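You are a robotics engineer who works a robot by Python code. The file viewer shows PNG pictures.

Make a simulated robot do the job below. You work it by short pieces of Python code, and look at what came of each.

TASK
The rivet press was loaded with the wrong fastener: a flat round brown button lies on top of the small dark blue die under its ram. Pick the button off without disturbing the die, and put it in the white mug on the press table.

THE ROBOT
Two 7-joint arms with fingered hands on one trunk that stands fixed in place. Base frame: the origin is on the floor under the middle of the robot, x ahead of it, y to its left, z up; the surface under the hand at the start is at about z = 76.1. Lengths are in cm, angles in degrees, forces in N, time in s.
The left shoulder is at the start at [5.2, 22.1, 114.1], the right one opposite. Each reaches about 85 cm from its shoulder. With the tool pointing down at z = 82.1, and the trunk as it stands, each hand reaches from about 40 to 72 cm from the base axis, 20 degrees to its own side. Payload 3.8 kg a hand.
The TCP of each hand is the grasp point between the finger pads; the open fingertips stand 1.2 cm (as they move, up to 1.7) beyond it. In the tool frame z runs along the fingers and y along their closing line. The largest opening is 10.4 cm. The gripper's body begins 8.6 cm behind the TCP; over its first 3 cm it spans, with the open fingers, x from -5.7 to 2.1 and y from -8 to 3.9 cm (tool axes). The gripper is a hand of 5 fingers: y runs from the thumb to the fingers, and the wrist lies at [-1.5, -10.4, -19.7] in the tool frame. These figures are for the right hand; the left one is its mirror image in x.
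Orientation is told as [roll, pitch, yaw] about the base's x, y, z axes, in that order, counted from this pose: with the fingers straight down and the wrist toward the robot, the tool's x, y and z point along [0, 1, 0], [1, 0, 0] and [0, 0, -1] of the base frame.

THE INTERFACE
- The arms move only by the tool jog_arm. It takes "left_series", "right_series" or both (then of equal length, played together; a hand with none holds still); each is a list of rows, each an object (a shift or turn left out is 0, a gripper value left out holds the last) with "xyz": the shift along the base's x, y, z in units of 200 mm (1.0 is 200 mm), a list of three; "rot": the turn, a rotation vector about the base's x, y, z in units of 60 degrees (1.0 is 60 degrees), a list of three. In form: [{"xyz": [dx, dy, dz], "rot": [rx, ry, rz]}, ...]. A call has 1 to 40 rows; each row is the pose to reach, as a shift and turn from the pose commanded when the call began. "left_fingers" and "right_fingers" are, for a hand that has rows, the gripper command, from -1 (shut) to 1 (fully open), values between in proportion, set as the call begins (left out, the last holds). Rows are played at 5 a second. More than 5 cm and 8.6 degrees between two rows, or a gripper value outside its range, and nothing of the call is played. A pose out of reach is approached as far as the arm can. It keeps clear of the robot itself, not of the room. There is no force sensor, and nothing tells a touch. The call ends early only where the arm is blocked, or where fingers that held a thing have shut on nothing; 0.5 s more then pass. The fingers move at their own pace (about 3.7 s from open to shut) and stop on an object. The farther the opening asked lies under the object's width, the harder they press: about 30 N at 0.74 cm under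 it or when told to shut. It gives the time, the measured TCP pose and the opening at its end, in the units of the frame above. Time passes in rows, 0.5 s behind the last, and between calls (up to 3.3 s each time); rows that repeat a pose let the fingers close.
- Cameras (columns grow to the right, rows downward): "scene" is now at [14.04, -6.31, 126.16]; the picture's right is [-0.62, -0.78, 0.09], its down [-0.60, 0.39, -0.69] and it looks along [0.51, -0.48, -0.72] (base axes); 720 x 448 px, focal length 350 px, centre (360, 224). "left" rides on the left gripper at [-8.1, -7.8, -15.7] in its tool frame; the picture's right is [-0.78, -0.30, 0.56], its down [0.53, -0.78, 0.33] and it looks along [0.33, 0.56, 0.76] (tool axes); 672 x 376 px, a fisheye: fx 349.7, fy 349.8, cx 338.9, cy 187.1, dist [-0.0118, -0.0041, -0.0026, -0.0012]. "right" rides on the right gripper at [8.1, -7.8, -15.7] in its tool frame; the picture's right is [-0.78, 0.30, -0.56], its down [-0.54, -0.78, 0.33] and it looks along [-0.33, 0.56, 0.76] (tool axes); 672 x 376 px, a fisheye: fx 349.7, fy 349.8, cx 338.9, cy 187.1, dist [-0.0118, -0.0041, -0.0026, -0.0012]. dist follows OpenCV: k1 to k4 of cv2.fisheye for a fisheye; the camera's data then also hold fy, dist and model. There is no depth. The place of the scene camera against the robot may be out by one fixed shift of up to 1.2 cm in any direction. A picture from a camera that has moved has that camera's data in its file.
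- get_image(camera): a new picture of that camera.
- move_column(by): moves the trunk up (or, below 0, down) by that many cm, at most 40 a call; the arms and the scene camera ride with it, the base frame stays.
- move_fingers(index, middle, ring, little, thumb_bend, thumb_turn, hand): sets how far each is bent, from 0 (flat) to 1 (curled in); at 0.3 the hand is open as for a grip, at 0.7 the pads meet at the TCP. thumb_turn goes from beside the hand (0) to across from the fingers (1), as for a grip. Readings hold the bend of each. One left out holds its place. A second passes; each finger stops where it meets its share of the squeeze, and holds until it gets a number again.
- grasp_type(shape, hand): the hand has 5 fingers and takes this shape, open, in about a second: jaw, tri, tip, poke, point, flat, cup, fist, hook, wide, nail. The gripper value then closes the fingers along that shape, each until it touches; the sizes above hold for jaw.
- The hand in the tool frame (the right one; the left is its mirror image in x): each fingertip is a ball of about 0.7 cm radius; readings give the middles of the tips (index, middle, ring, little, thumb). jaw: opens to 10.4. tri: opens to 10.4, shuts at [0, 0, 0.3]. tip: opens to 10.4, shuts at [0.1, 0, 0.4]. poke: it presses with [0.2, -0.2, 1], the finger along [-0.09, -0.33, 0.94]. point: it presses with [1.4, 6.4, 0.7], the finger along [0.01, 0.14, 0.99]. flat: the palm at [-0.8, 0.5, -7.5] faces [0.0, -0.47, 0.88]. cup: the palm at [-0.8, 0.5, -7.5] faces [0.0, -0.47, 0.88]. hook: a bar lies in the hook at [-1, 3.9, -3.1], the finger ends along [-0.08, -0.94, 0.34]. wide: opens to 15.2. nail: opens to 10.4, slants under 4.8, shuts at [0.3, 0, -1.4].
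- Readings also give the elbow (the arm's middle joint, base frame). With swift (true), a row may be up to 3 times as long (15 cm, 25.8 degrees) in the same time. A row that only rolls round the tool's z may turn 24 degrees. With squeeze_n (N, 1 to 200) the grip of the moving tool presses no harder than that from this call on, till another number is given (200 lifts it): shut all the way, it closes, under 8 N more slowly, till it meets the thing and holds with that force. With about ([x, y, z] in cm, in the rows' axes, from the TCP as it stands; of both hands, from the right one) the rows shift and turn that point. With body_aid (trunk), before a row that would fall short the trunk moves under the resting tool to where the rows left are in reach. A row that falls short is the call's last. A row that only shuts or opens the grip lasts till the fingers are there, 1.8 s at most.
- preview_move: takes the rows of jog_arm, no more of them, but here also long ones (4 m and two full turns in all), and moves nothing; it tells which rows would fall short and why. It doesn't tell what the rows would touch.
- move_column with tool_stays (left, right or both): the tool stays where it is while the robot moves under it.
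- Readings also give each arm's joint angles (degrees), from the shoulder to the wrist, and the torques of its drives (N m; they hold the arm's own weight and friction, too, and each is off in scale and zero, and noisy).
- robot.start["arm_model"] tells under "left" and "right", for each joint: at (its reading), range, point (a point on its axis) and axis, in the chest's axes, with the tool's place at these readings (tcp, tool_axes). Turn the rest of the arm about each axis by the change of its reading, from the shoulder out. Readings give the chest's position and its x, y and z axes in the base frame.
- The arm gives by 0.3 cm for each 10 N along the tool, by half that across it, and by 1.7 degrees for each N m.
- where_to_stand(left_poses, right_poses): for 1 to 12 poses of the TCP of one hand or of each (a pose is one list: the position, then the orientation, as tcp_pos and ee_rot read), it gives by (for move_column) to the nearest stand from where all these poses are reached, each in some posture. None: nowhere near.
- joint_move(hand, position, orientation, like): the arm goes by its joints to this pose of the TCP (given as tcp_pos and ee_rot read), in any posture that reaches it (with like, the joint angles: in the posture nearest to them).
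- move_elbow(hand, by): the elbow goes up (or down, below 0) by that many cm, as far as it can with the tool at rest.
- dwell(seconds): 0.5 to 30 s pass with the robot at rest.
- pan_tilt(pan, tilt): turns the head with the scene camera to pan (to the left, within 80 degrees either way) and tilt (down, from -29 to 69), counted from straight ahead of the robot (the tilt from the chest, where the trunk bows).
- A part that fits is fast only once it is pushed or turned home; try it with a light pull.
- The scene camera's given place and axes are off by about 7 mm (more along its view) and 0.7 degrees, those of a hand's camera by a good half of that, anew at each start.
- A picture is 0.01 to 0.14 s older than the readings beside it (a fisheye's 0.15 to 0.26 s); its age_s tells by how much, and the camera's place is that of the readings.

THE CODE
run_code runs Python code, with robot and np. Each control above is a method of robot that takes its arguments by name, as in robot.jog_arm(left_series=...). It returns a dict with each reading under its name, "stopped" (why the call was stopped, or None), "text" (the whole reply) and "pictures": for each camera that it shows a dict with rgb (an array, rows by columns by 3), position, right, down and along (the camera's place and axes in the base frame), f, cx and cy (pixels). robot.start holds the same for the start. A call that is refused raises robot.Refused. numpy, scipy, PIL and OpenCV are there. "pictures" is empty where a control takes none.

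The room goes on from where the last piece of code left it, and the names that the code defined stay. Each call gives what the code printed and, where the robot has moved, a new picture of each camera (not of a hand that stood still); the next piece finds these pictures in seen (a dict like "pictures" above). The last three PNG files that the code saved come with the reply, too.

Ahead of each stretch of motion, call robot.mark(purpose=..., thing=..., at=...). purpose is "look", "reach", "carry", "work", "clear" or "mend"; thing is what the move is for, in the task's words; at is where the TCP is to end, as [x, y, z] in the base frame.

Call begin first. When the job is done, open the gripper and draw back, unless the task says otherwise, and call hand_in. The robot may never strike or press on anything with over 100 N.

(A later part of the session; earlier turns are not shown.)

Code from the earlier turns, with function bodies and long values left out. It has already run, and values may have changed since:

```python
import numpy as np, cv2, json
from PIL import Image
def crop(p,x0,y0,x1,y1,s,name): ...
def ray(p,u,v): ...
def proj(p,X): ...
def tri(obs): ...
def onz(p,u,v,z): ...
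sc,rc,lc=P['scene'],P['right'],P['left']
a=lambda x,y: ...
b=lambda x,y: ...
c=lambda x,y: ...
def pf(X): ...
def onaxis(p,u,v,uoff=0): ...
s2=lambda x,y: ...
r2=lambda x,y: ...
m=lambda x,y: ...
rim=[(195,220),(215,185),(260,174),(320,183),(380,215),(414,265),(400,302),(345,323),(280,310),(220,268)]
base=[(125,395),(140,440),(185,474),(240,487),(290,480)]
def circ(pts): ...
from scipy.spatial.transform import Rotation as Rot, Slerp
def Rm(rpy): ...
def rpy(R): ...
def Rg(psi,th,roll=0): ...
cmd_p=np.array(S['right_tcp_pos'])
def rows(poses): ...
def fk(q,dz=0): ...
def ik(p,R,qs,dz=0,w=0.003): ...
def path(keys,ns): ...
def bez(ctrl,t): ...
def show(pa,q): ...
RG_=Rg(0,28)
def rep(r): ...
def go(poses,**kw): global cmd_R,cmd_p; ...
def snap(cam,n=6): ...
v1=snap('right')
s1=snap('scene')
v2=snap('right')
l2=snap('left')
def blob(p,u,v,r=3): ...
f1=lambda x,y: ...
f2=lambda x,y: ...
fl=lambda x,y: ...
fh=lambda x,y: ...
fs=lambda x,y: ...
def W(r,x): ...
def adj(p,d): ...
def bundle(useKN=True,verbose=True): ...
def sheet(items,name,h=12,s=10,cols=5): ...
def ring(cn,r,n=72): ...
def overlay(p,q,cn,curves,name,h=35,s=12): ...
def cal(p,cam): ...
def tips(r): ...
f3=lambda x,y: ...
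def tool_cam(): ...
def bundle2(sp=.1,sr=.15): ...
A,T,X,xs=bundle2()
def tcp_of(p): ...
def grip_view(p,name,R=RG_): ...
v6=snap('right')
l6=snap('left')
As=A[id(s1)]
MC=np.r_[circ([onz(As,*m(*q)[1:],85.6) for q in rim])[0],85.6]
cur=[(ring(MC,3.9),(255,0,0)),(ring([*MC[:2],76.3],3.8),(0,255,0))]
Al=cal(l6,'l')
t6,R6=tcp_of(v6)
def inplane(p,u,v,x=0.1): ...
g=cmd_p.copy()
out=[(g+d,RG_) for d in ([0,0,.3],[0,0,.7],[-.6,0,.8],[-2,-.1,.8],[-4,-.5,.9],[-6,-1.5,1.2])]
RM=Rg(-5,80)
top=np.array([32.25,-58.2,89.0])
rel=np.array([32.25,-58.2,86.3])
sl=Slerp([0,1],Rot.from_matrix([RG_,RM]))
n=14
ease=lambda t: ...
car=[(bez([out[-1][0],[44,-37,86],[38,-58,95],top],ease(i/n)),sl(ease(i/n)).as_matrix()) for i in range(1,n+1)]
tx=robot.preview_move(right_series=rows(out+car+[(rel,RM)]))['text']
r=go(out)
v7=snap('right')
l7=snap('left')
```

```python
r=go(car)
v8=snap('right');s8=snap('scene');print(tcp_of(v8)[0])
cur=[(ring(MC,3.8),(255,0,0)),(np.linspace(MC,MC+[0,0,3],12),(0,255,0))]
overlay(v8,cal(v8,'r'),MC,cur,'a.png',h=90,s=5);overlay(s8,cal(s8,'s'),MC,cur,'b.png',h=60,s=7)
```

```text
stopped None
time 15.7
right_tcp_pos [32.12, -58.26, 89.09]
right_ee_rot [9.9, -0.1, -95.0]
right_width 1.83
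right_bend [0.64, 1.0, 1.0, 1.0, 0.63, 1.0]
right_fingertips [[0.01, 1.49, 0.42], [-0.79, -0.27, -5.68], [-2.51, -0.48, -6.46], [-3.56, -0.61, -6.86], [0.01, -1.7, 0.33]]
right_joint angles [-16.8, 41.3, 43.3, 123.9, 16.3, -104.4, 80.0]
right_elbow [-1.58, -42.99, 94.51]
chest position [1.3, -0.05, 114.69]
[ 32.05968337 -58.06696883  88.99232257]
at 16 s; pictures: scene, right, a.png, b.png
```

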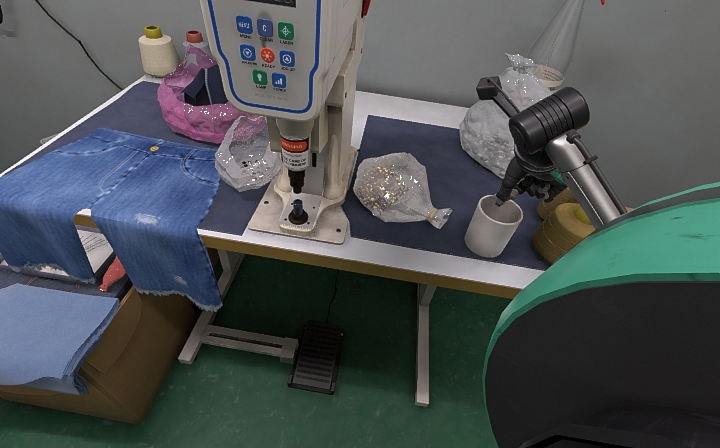

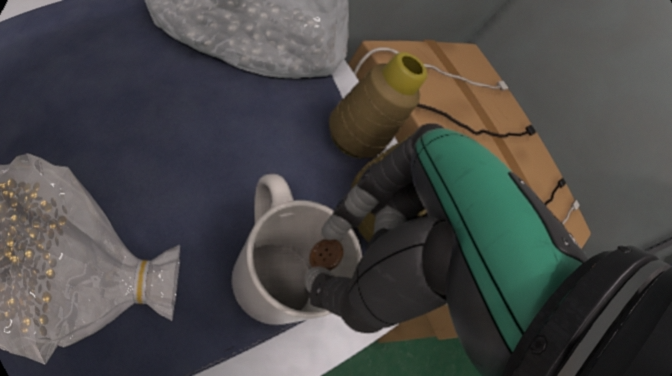

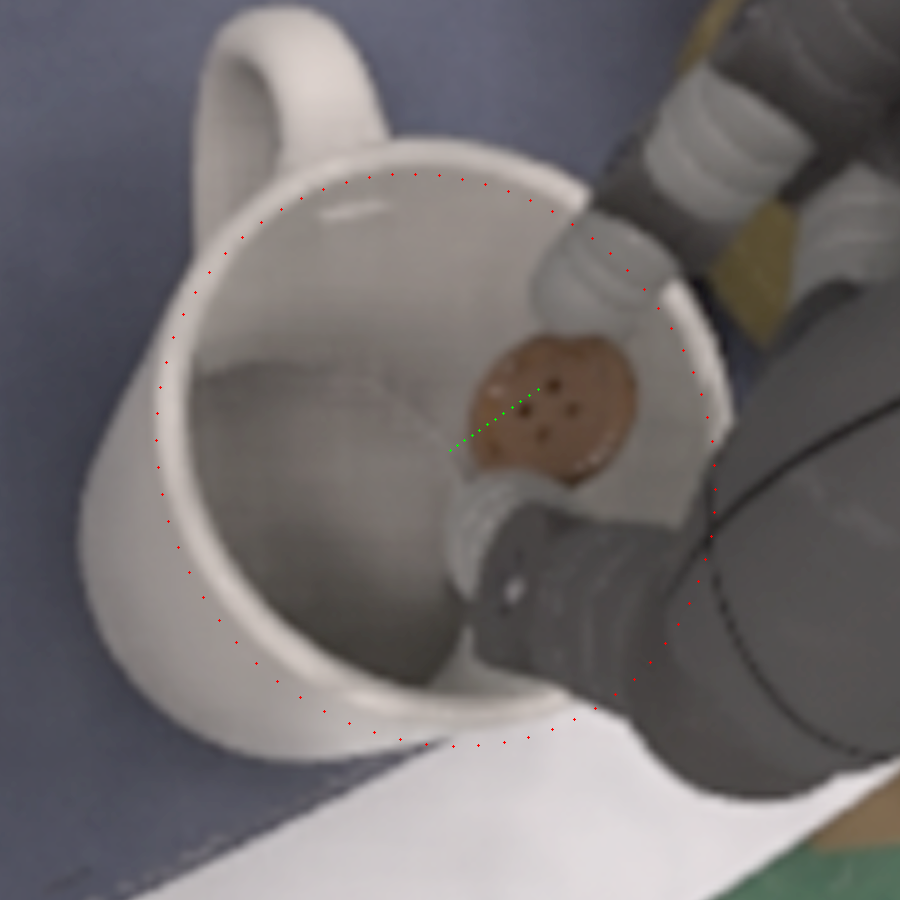

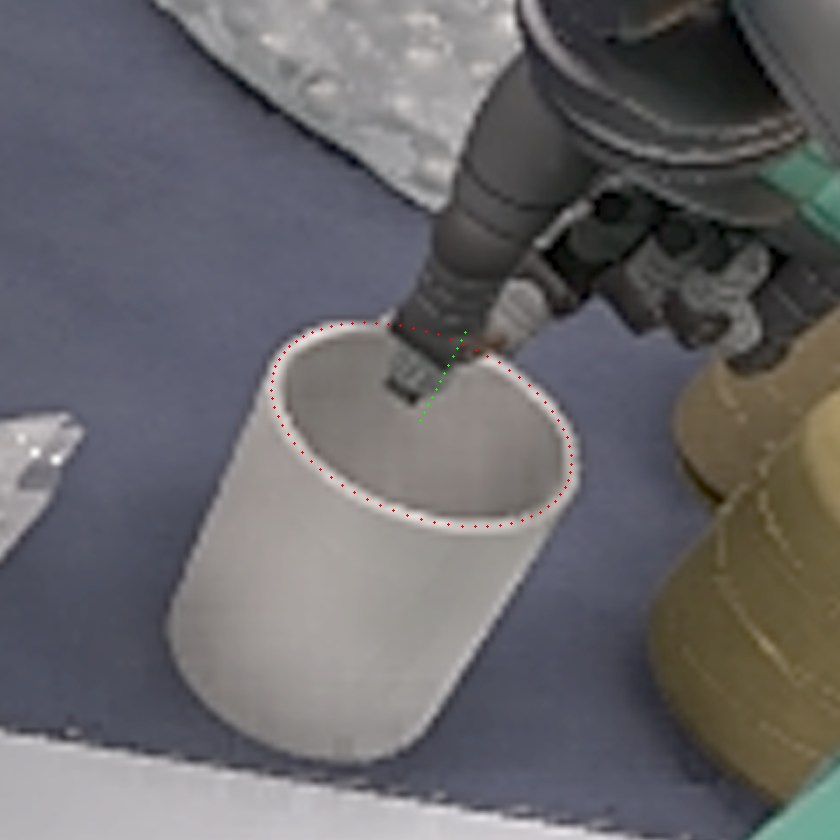

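```python
p0=cmd_p.copy();rel=p0+[0.22,-0.38,-2.65]
robot.mark(purpose='carry',thing='brown button into the white mug',at=rel.round(2).tolist())
r=go([(p0+(rel-p0)*t,RM) for t in (.35,.7,.92,1)])
v9=snap('right');s9=snap('scene');print(tcp_of(v9)[0])
crop(v9,220,160,420,360,5,'a.png');crop(s9,440,150,560,270,7,'b.png')
```

```text
stopped None
time 17.0
right_tcp_pos [32.42, -58.55, 86.42]
right_ee_rot [9.9, -0.1, -95.0]
right_width 1.82
right_bend [0.64, 1.0, 1.0, 1.0, 0.63, 1.0]
right_fingertips [[0.01, 1.49, 0.42], [-0.79, -0.27, -5.68], [-2.51, -0.48, -6.46], [-3.56, -0.61, -6.86], [0.01, -1.7, 0.33]]
right_joint angles [-18.1, 40.5, 41.1, 121.8, 15.1, -100.3, 81.7]
right_elbow [-2.09, -42.53, 94.17]
chest position [1.27, -0.03, 114.53]
[ 32.3513518  -58.51586235  86.34615789]
at 17 s; pictures: scene, right, a.png, b.png
```

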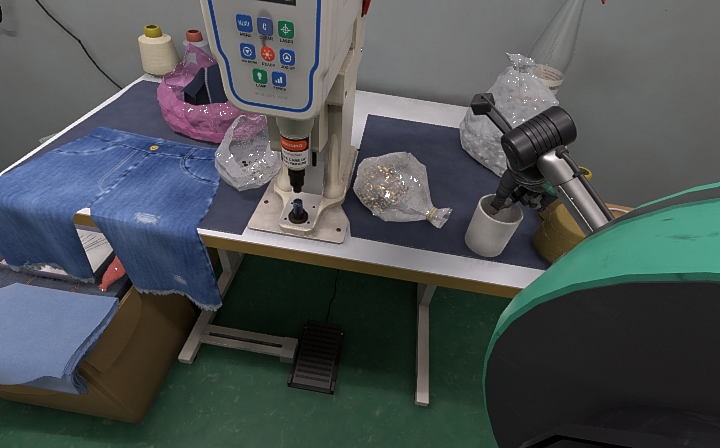

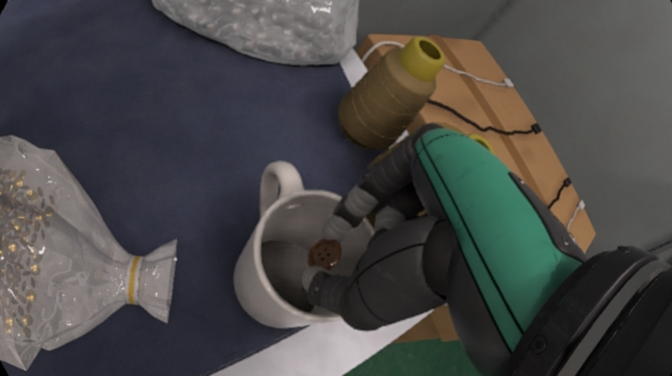

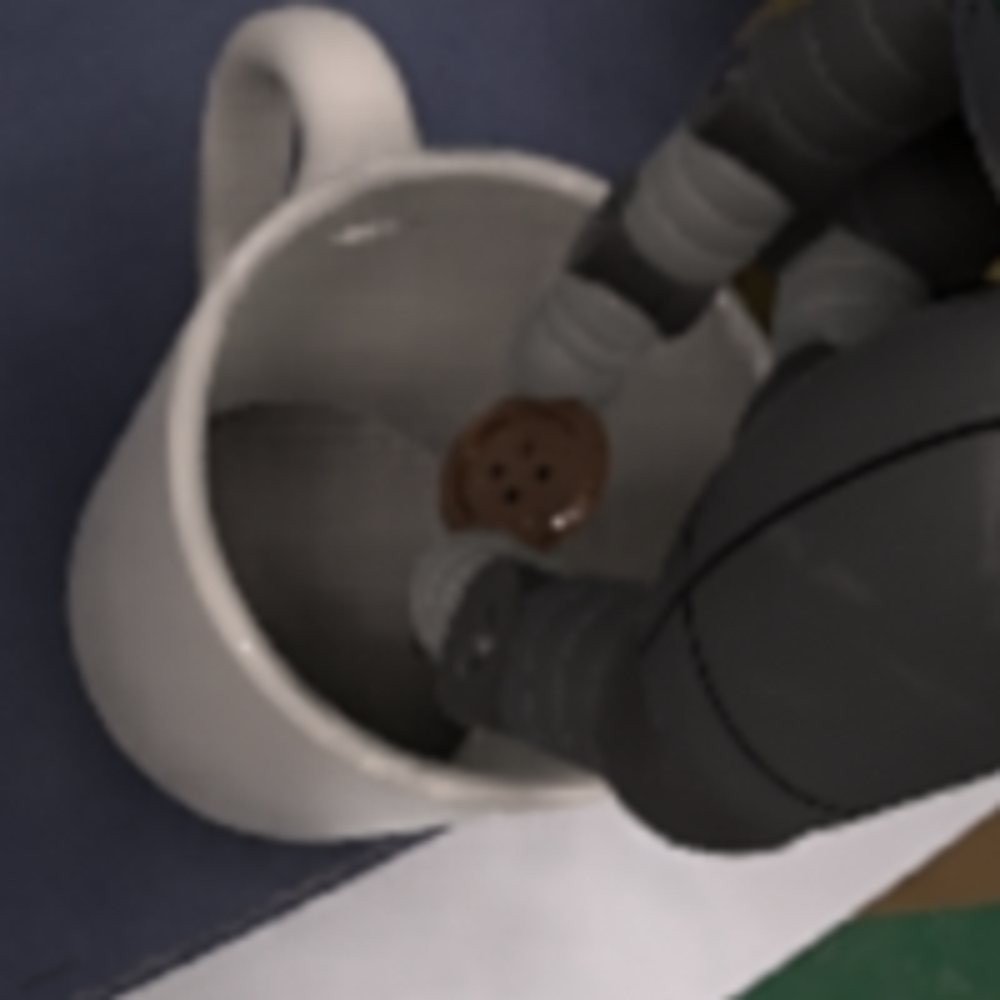

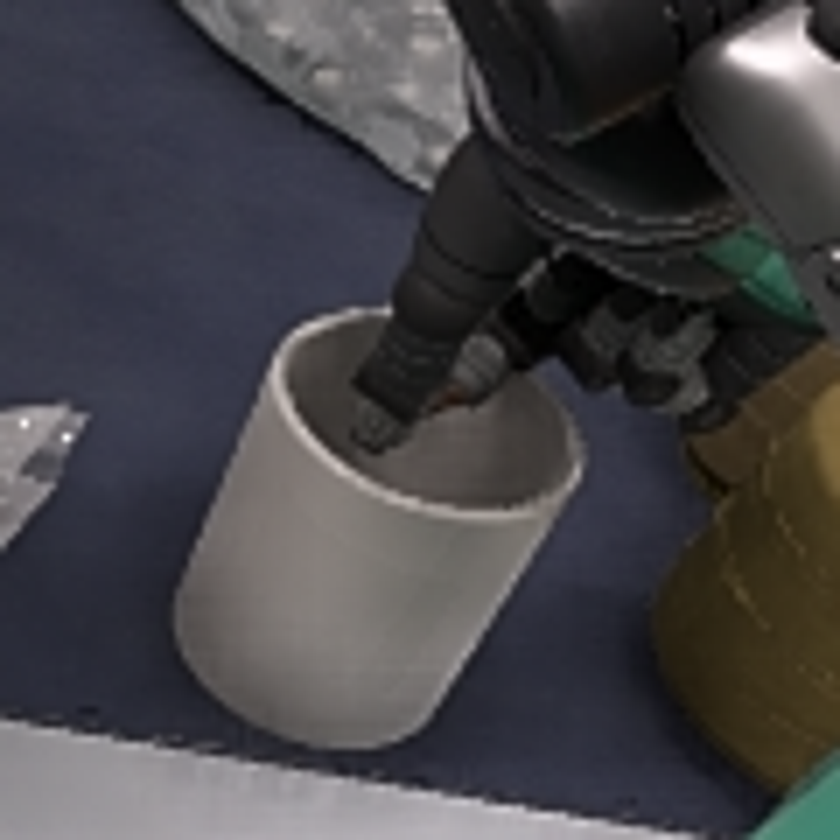

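```python
robot.mark(purpose='clear',thing='brown button in the white mug',at=cmd_p.round(2).tolist())
r=go([(cmd_p,RM)]*2,right_fingers=-0.44)
v10=snap('right');crop(v10,220,160,420,360,5,'a.png')
```

```text
stopped None
time 18.8
right_tcp_pos [32.42, -58.54, 86.43]
right_ee_rot [9.9, -0.1, -95.0]
right_width 2.83
right_bend [0.58, 0.94, 0.96, 0.97, 0.59, 1.0]
right_fingertips [[-0.05, 2.07, 0.38], [-0.83, -0.23, -4.9], [-2.49, -0.59, -5.66], [-3.58, -0.9, -6.26], [-0.11, -2.27, 0.28]]
right_joint angles [-18.1, 40.5, 41.1, 121.8, 15.1, -100.3, 81.7]
right_elbow [-2.09, -42.53, 94.17]
chest position [1.27, -0.02, 114.53]
at 19 s; pictures: scene, right, a.png
```

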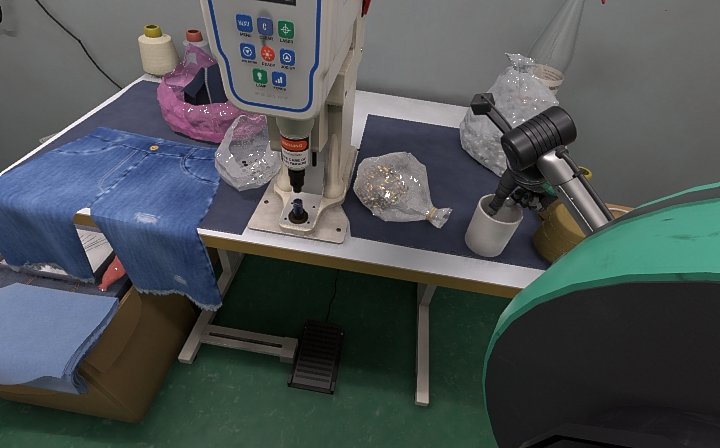

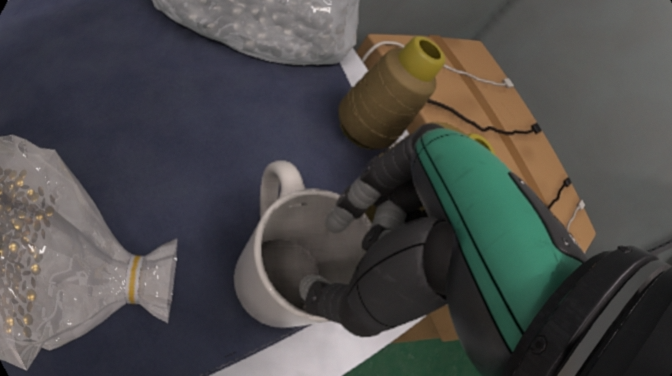

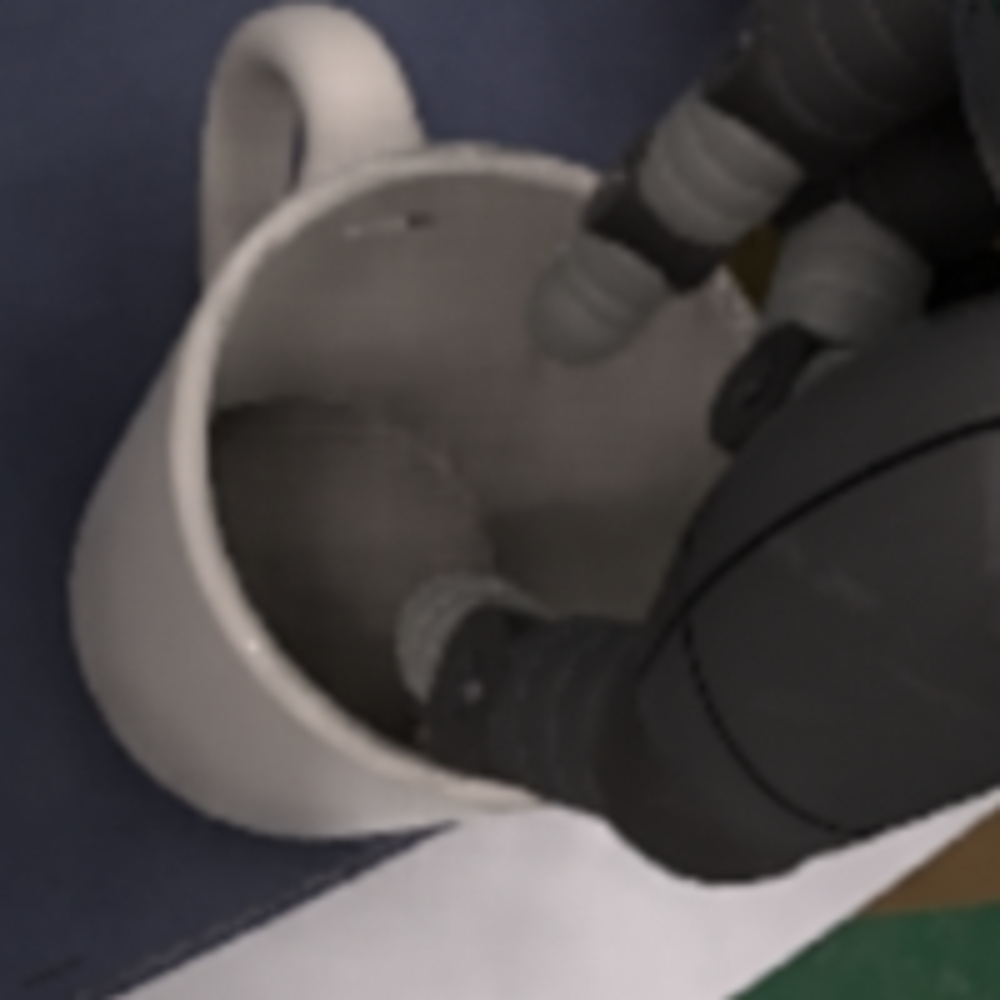

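```python
p0=cmd_p.copy();end=np.array([30.5,-61.5,99.5]);RE=Rg(-5,76)
up=[(p0+[0,0,d],RM) for d in (1.2,3.2)]
aw=path([up[-1],(end,RE)],[5])
tx=robot.preview_move(right_series=rows(up+aw))['text'];print(tx)
if tx.startswith('every row'):
    robot.mark(purpose='clear',thing='white mug',at=end.tolist())
    r=go(up);r=go(aw,right_fingers=1,squeeze_n=200)
    v11=snap('right');s11=snap('scene');l11=snap('left')
    overlay(v11,cal(v11,'r'),MC-[0,0,4],[],'a.png',h=65,s=7)
    Image.fromarray(cv2.resize(np.vstack([sc['rgb'][150:270,250:570],s11['rgb'][150:270,250:570]]),None,fx=4,fy=4,interpolation=cv2.INTER_CUBIC)).save('b.png')
    Image.fromarray(cv2.resize(np.hstack([l2['rgb'][110:170,580:636],l11['rgb'][110:170,580:636]]),None,fx=10,fy=10,interpolation=cv2.INTER_CUBIC)).save('c.png')
```

```text
every row is in reach
right fingertips at the last pose, as now bent (base frame): [[30.4, -63.6, 99.2], [28.6, -61.0, 104.1], [26.7, -60.5, 104.5], [25.6, -60.1, 104.8], [30.7, -59.2, 99.3]]
stopped None
time 19.6
right_tcp_pos [32.43, -58.64, 89.74]
right_ee_rot [10.0, -0.1, -95.0]
right_width 2.83
right_bend [0.58, 0.93, 0.95, 0.96, 0.59, 1.0]
right_fingertips [[-0.05, 2.07, 0.38], [-0.85, -0.35, -4.73], [-2.47, -0.7, -5.62], [-3.69, -0.85, -6.25], [-0.11, -2.27, 0.28]]
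right_joint angles [-15.9, 42.6, 43.7, 123.1, 17.2, -105.0, 79.7]
right_elbow [-1.26, -43.36, 95.03]
chest position [1.27, -0.02, 114.53]
stopped None
time 21.0
right_tcp_pos [30.47, -61.14, 99.43]
right_ee_rot [14.1, -0.2, -95.0]
right_width 9.83
right_bend [0.3, 0.93, 0.95, 0.96, 0.34, 0.97]
right_fingertips [[0.02, 5.94, 0.31], [-0.85, -0.35, -4.73], [-2.47, -0.7, -5.62], [-3.69, -0.85, -6.25], [-0.06, -5.98, 0.12]]
right_joint angles [-12.5, 48.0, 57.4, 123.6, 24.9, -112.2, 72.2]
right_elbow [0.33, -45.39, 97.07]
chest position [1.18, -0.04, 114.65]
at 21 s; pictures: scene, right, a.png, b.png, c.png
```

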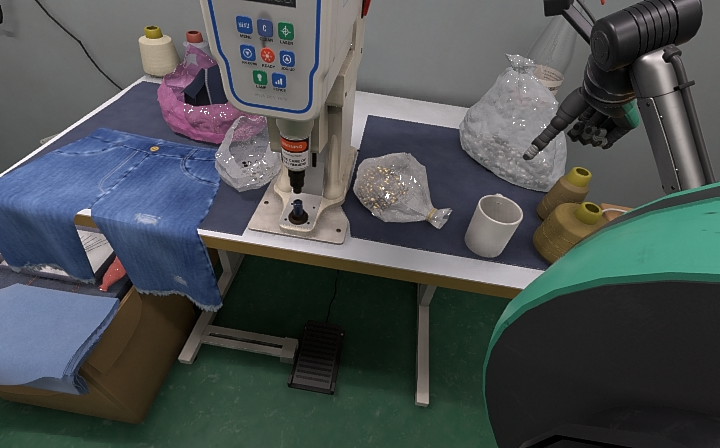

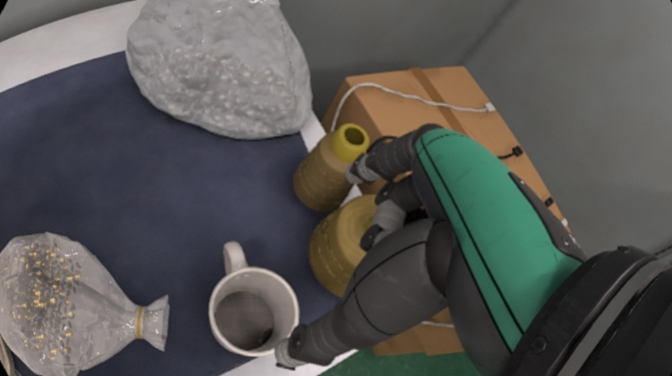

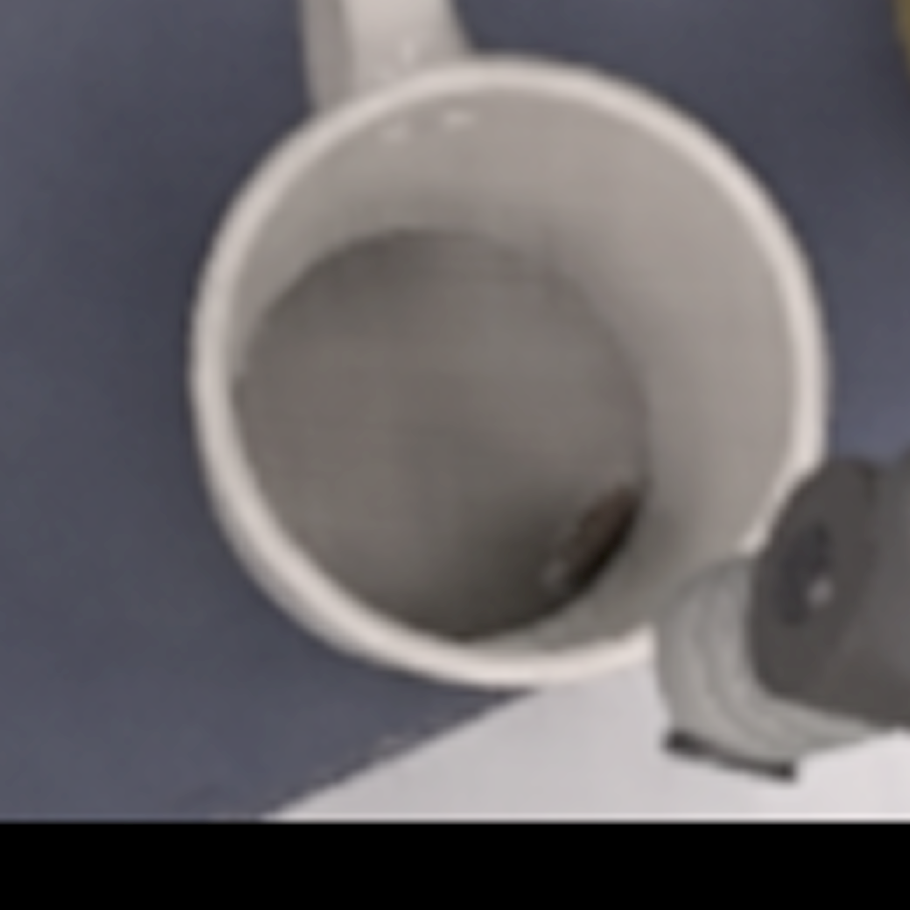

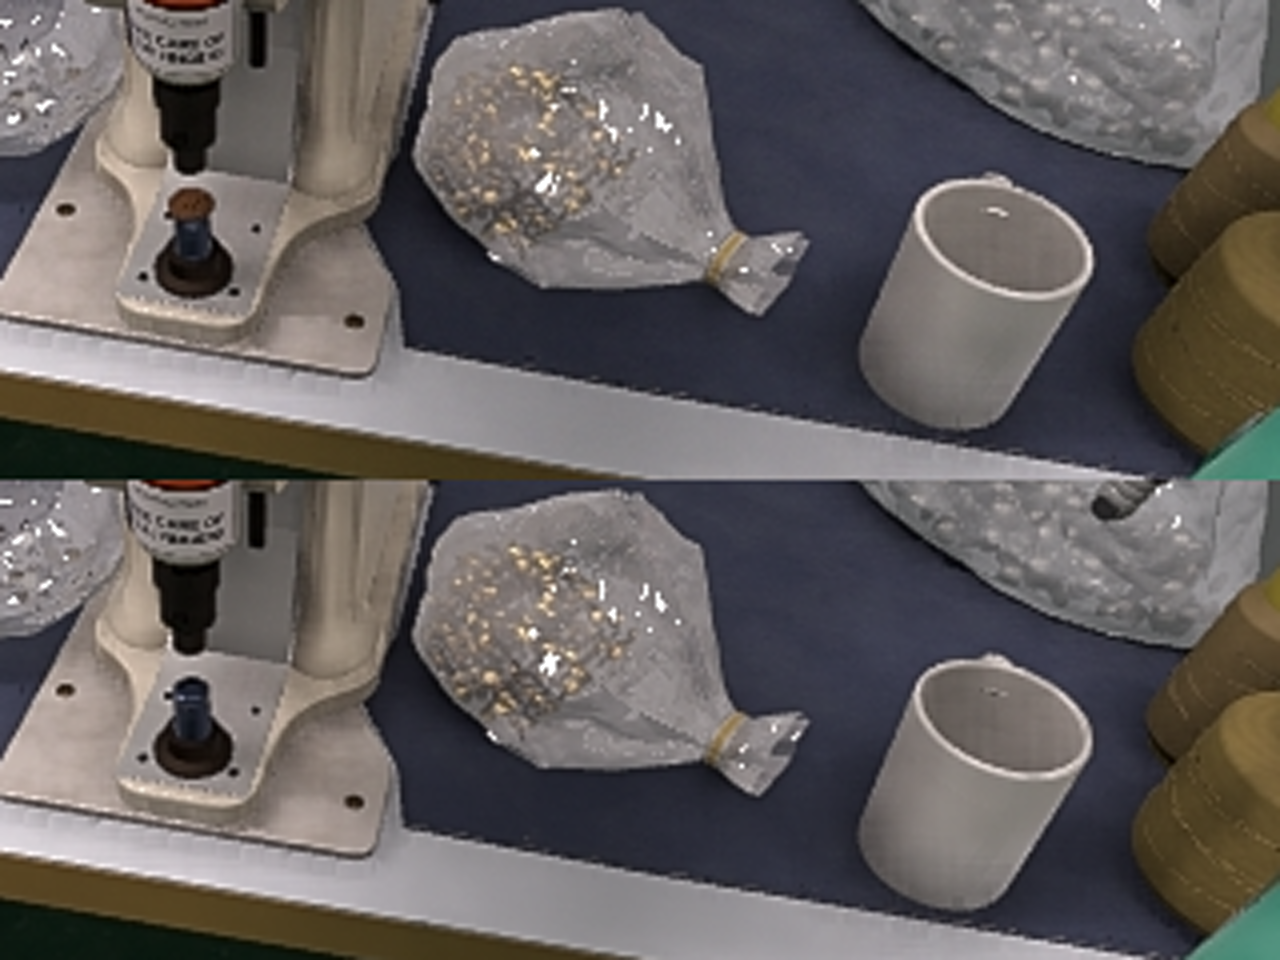

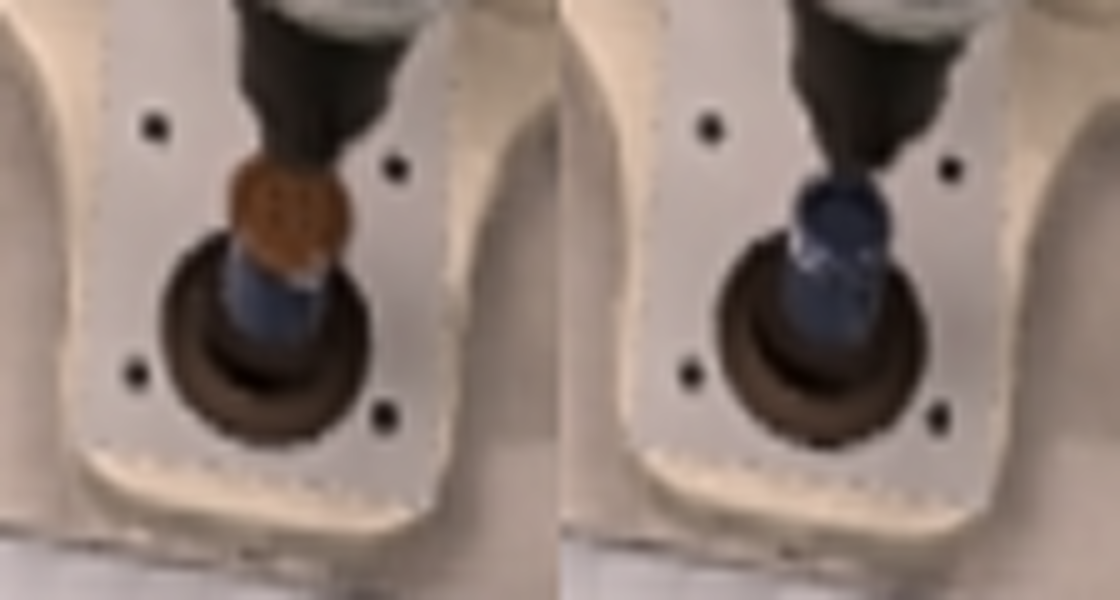

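```python
v12=snap('right',12)
t=v12['rgb'][310:360,240:290].astype(float);t=np.clip((t-10)*2.6,0,255).astype(np.uint8)
Image.fromarray(cv2.resize(t,None,fx=16,fy=16,interpolation=cv2.INTER_CUBIC)).save('a.png')
q=cal(v12,'r');u,v=proj(q,MC-[0,0,4])
e1,e2=[onz(q,u+(x-455)/7,v+(y-455)/7,77.7) for x,y in((552,588),(633,492))];print(e1,e2,np.linalg.norm(e1-e2))
```

```text
[ 29.92 -57.08  77.7 ] [ 29.13 -59.    77.7 ] 2.076174366473108
at 21 s; pictures: a.png
```

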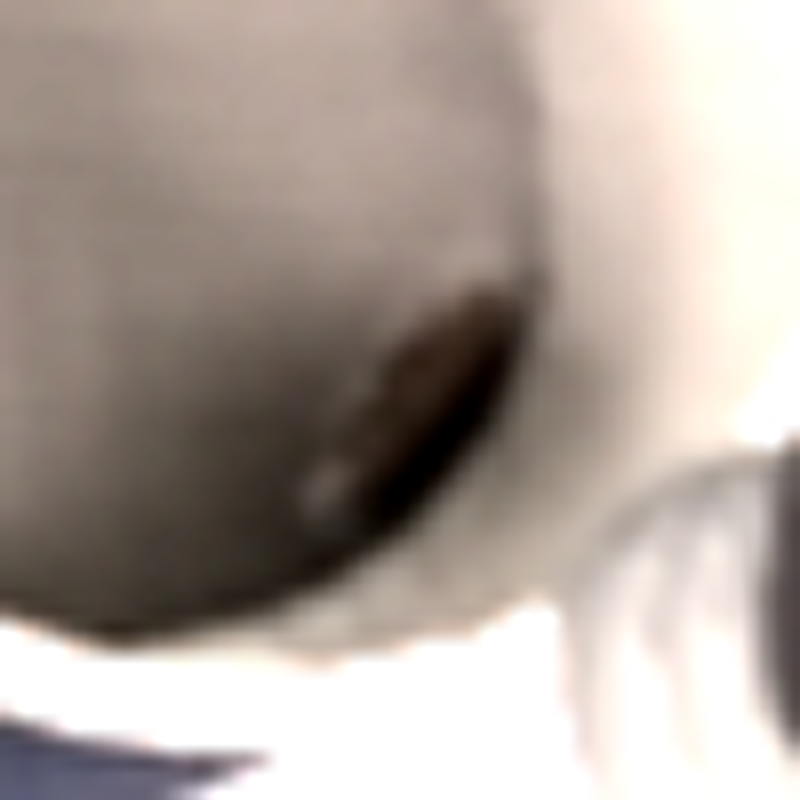

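Request:
hand_in()

```text
Handed in.
```

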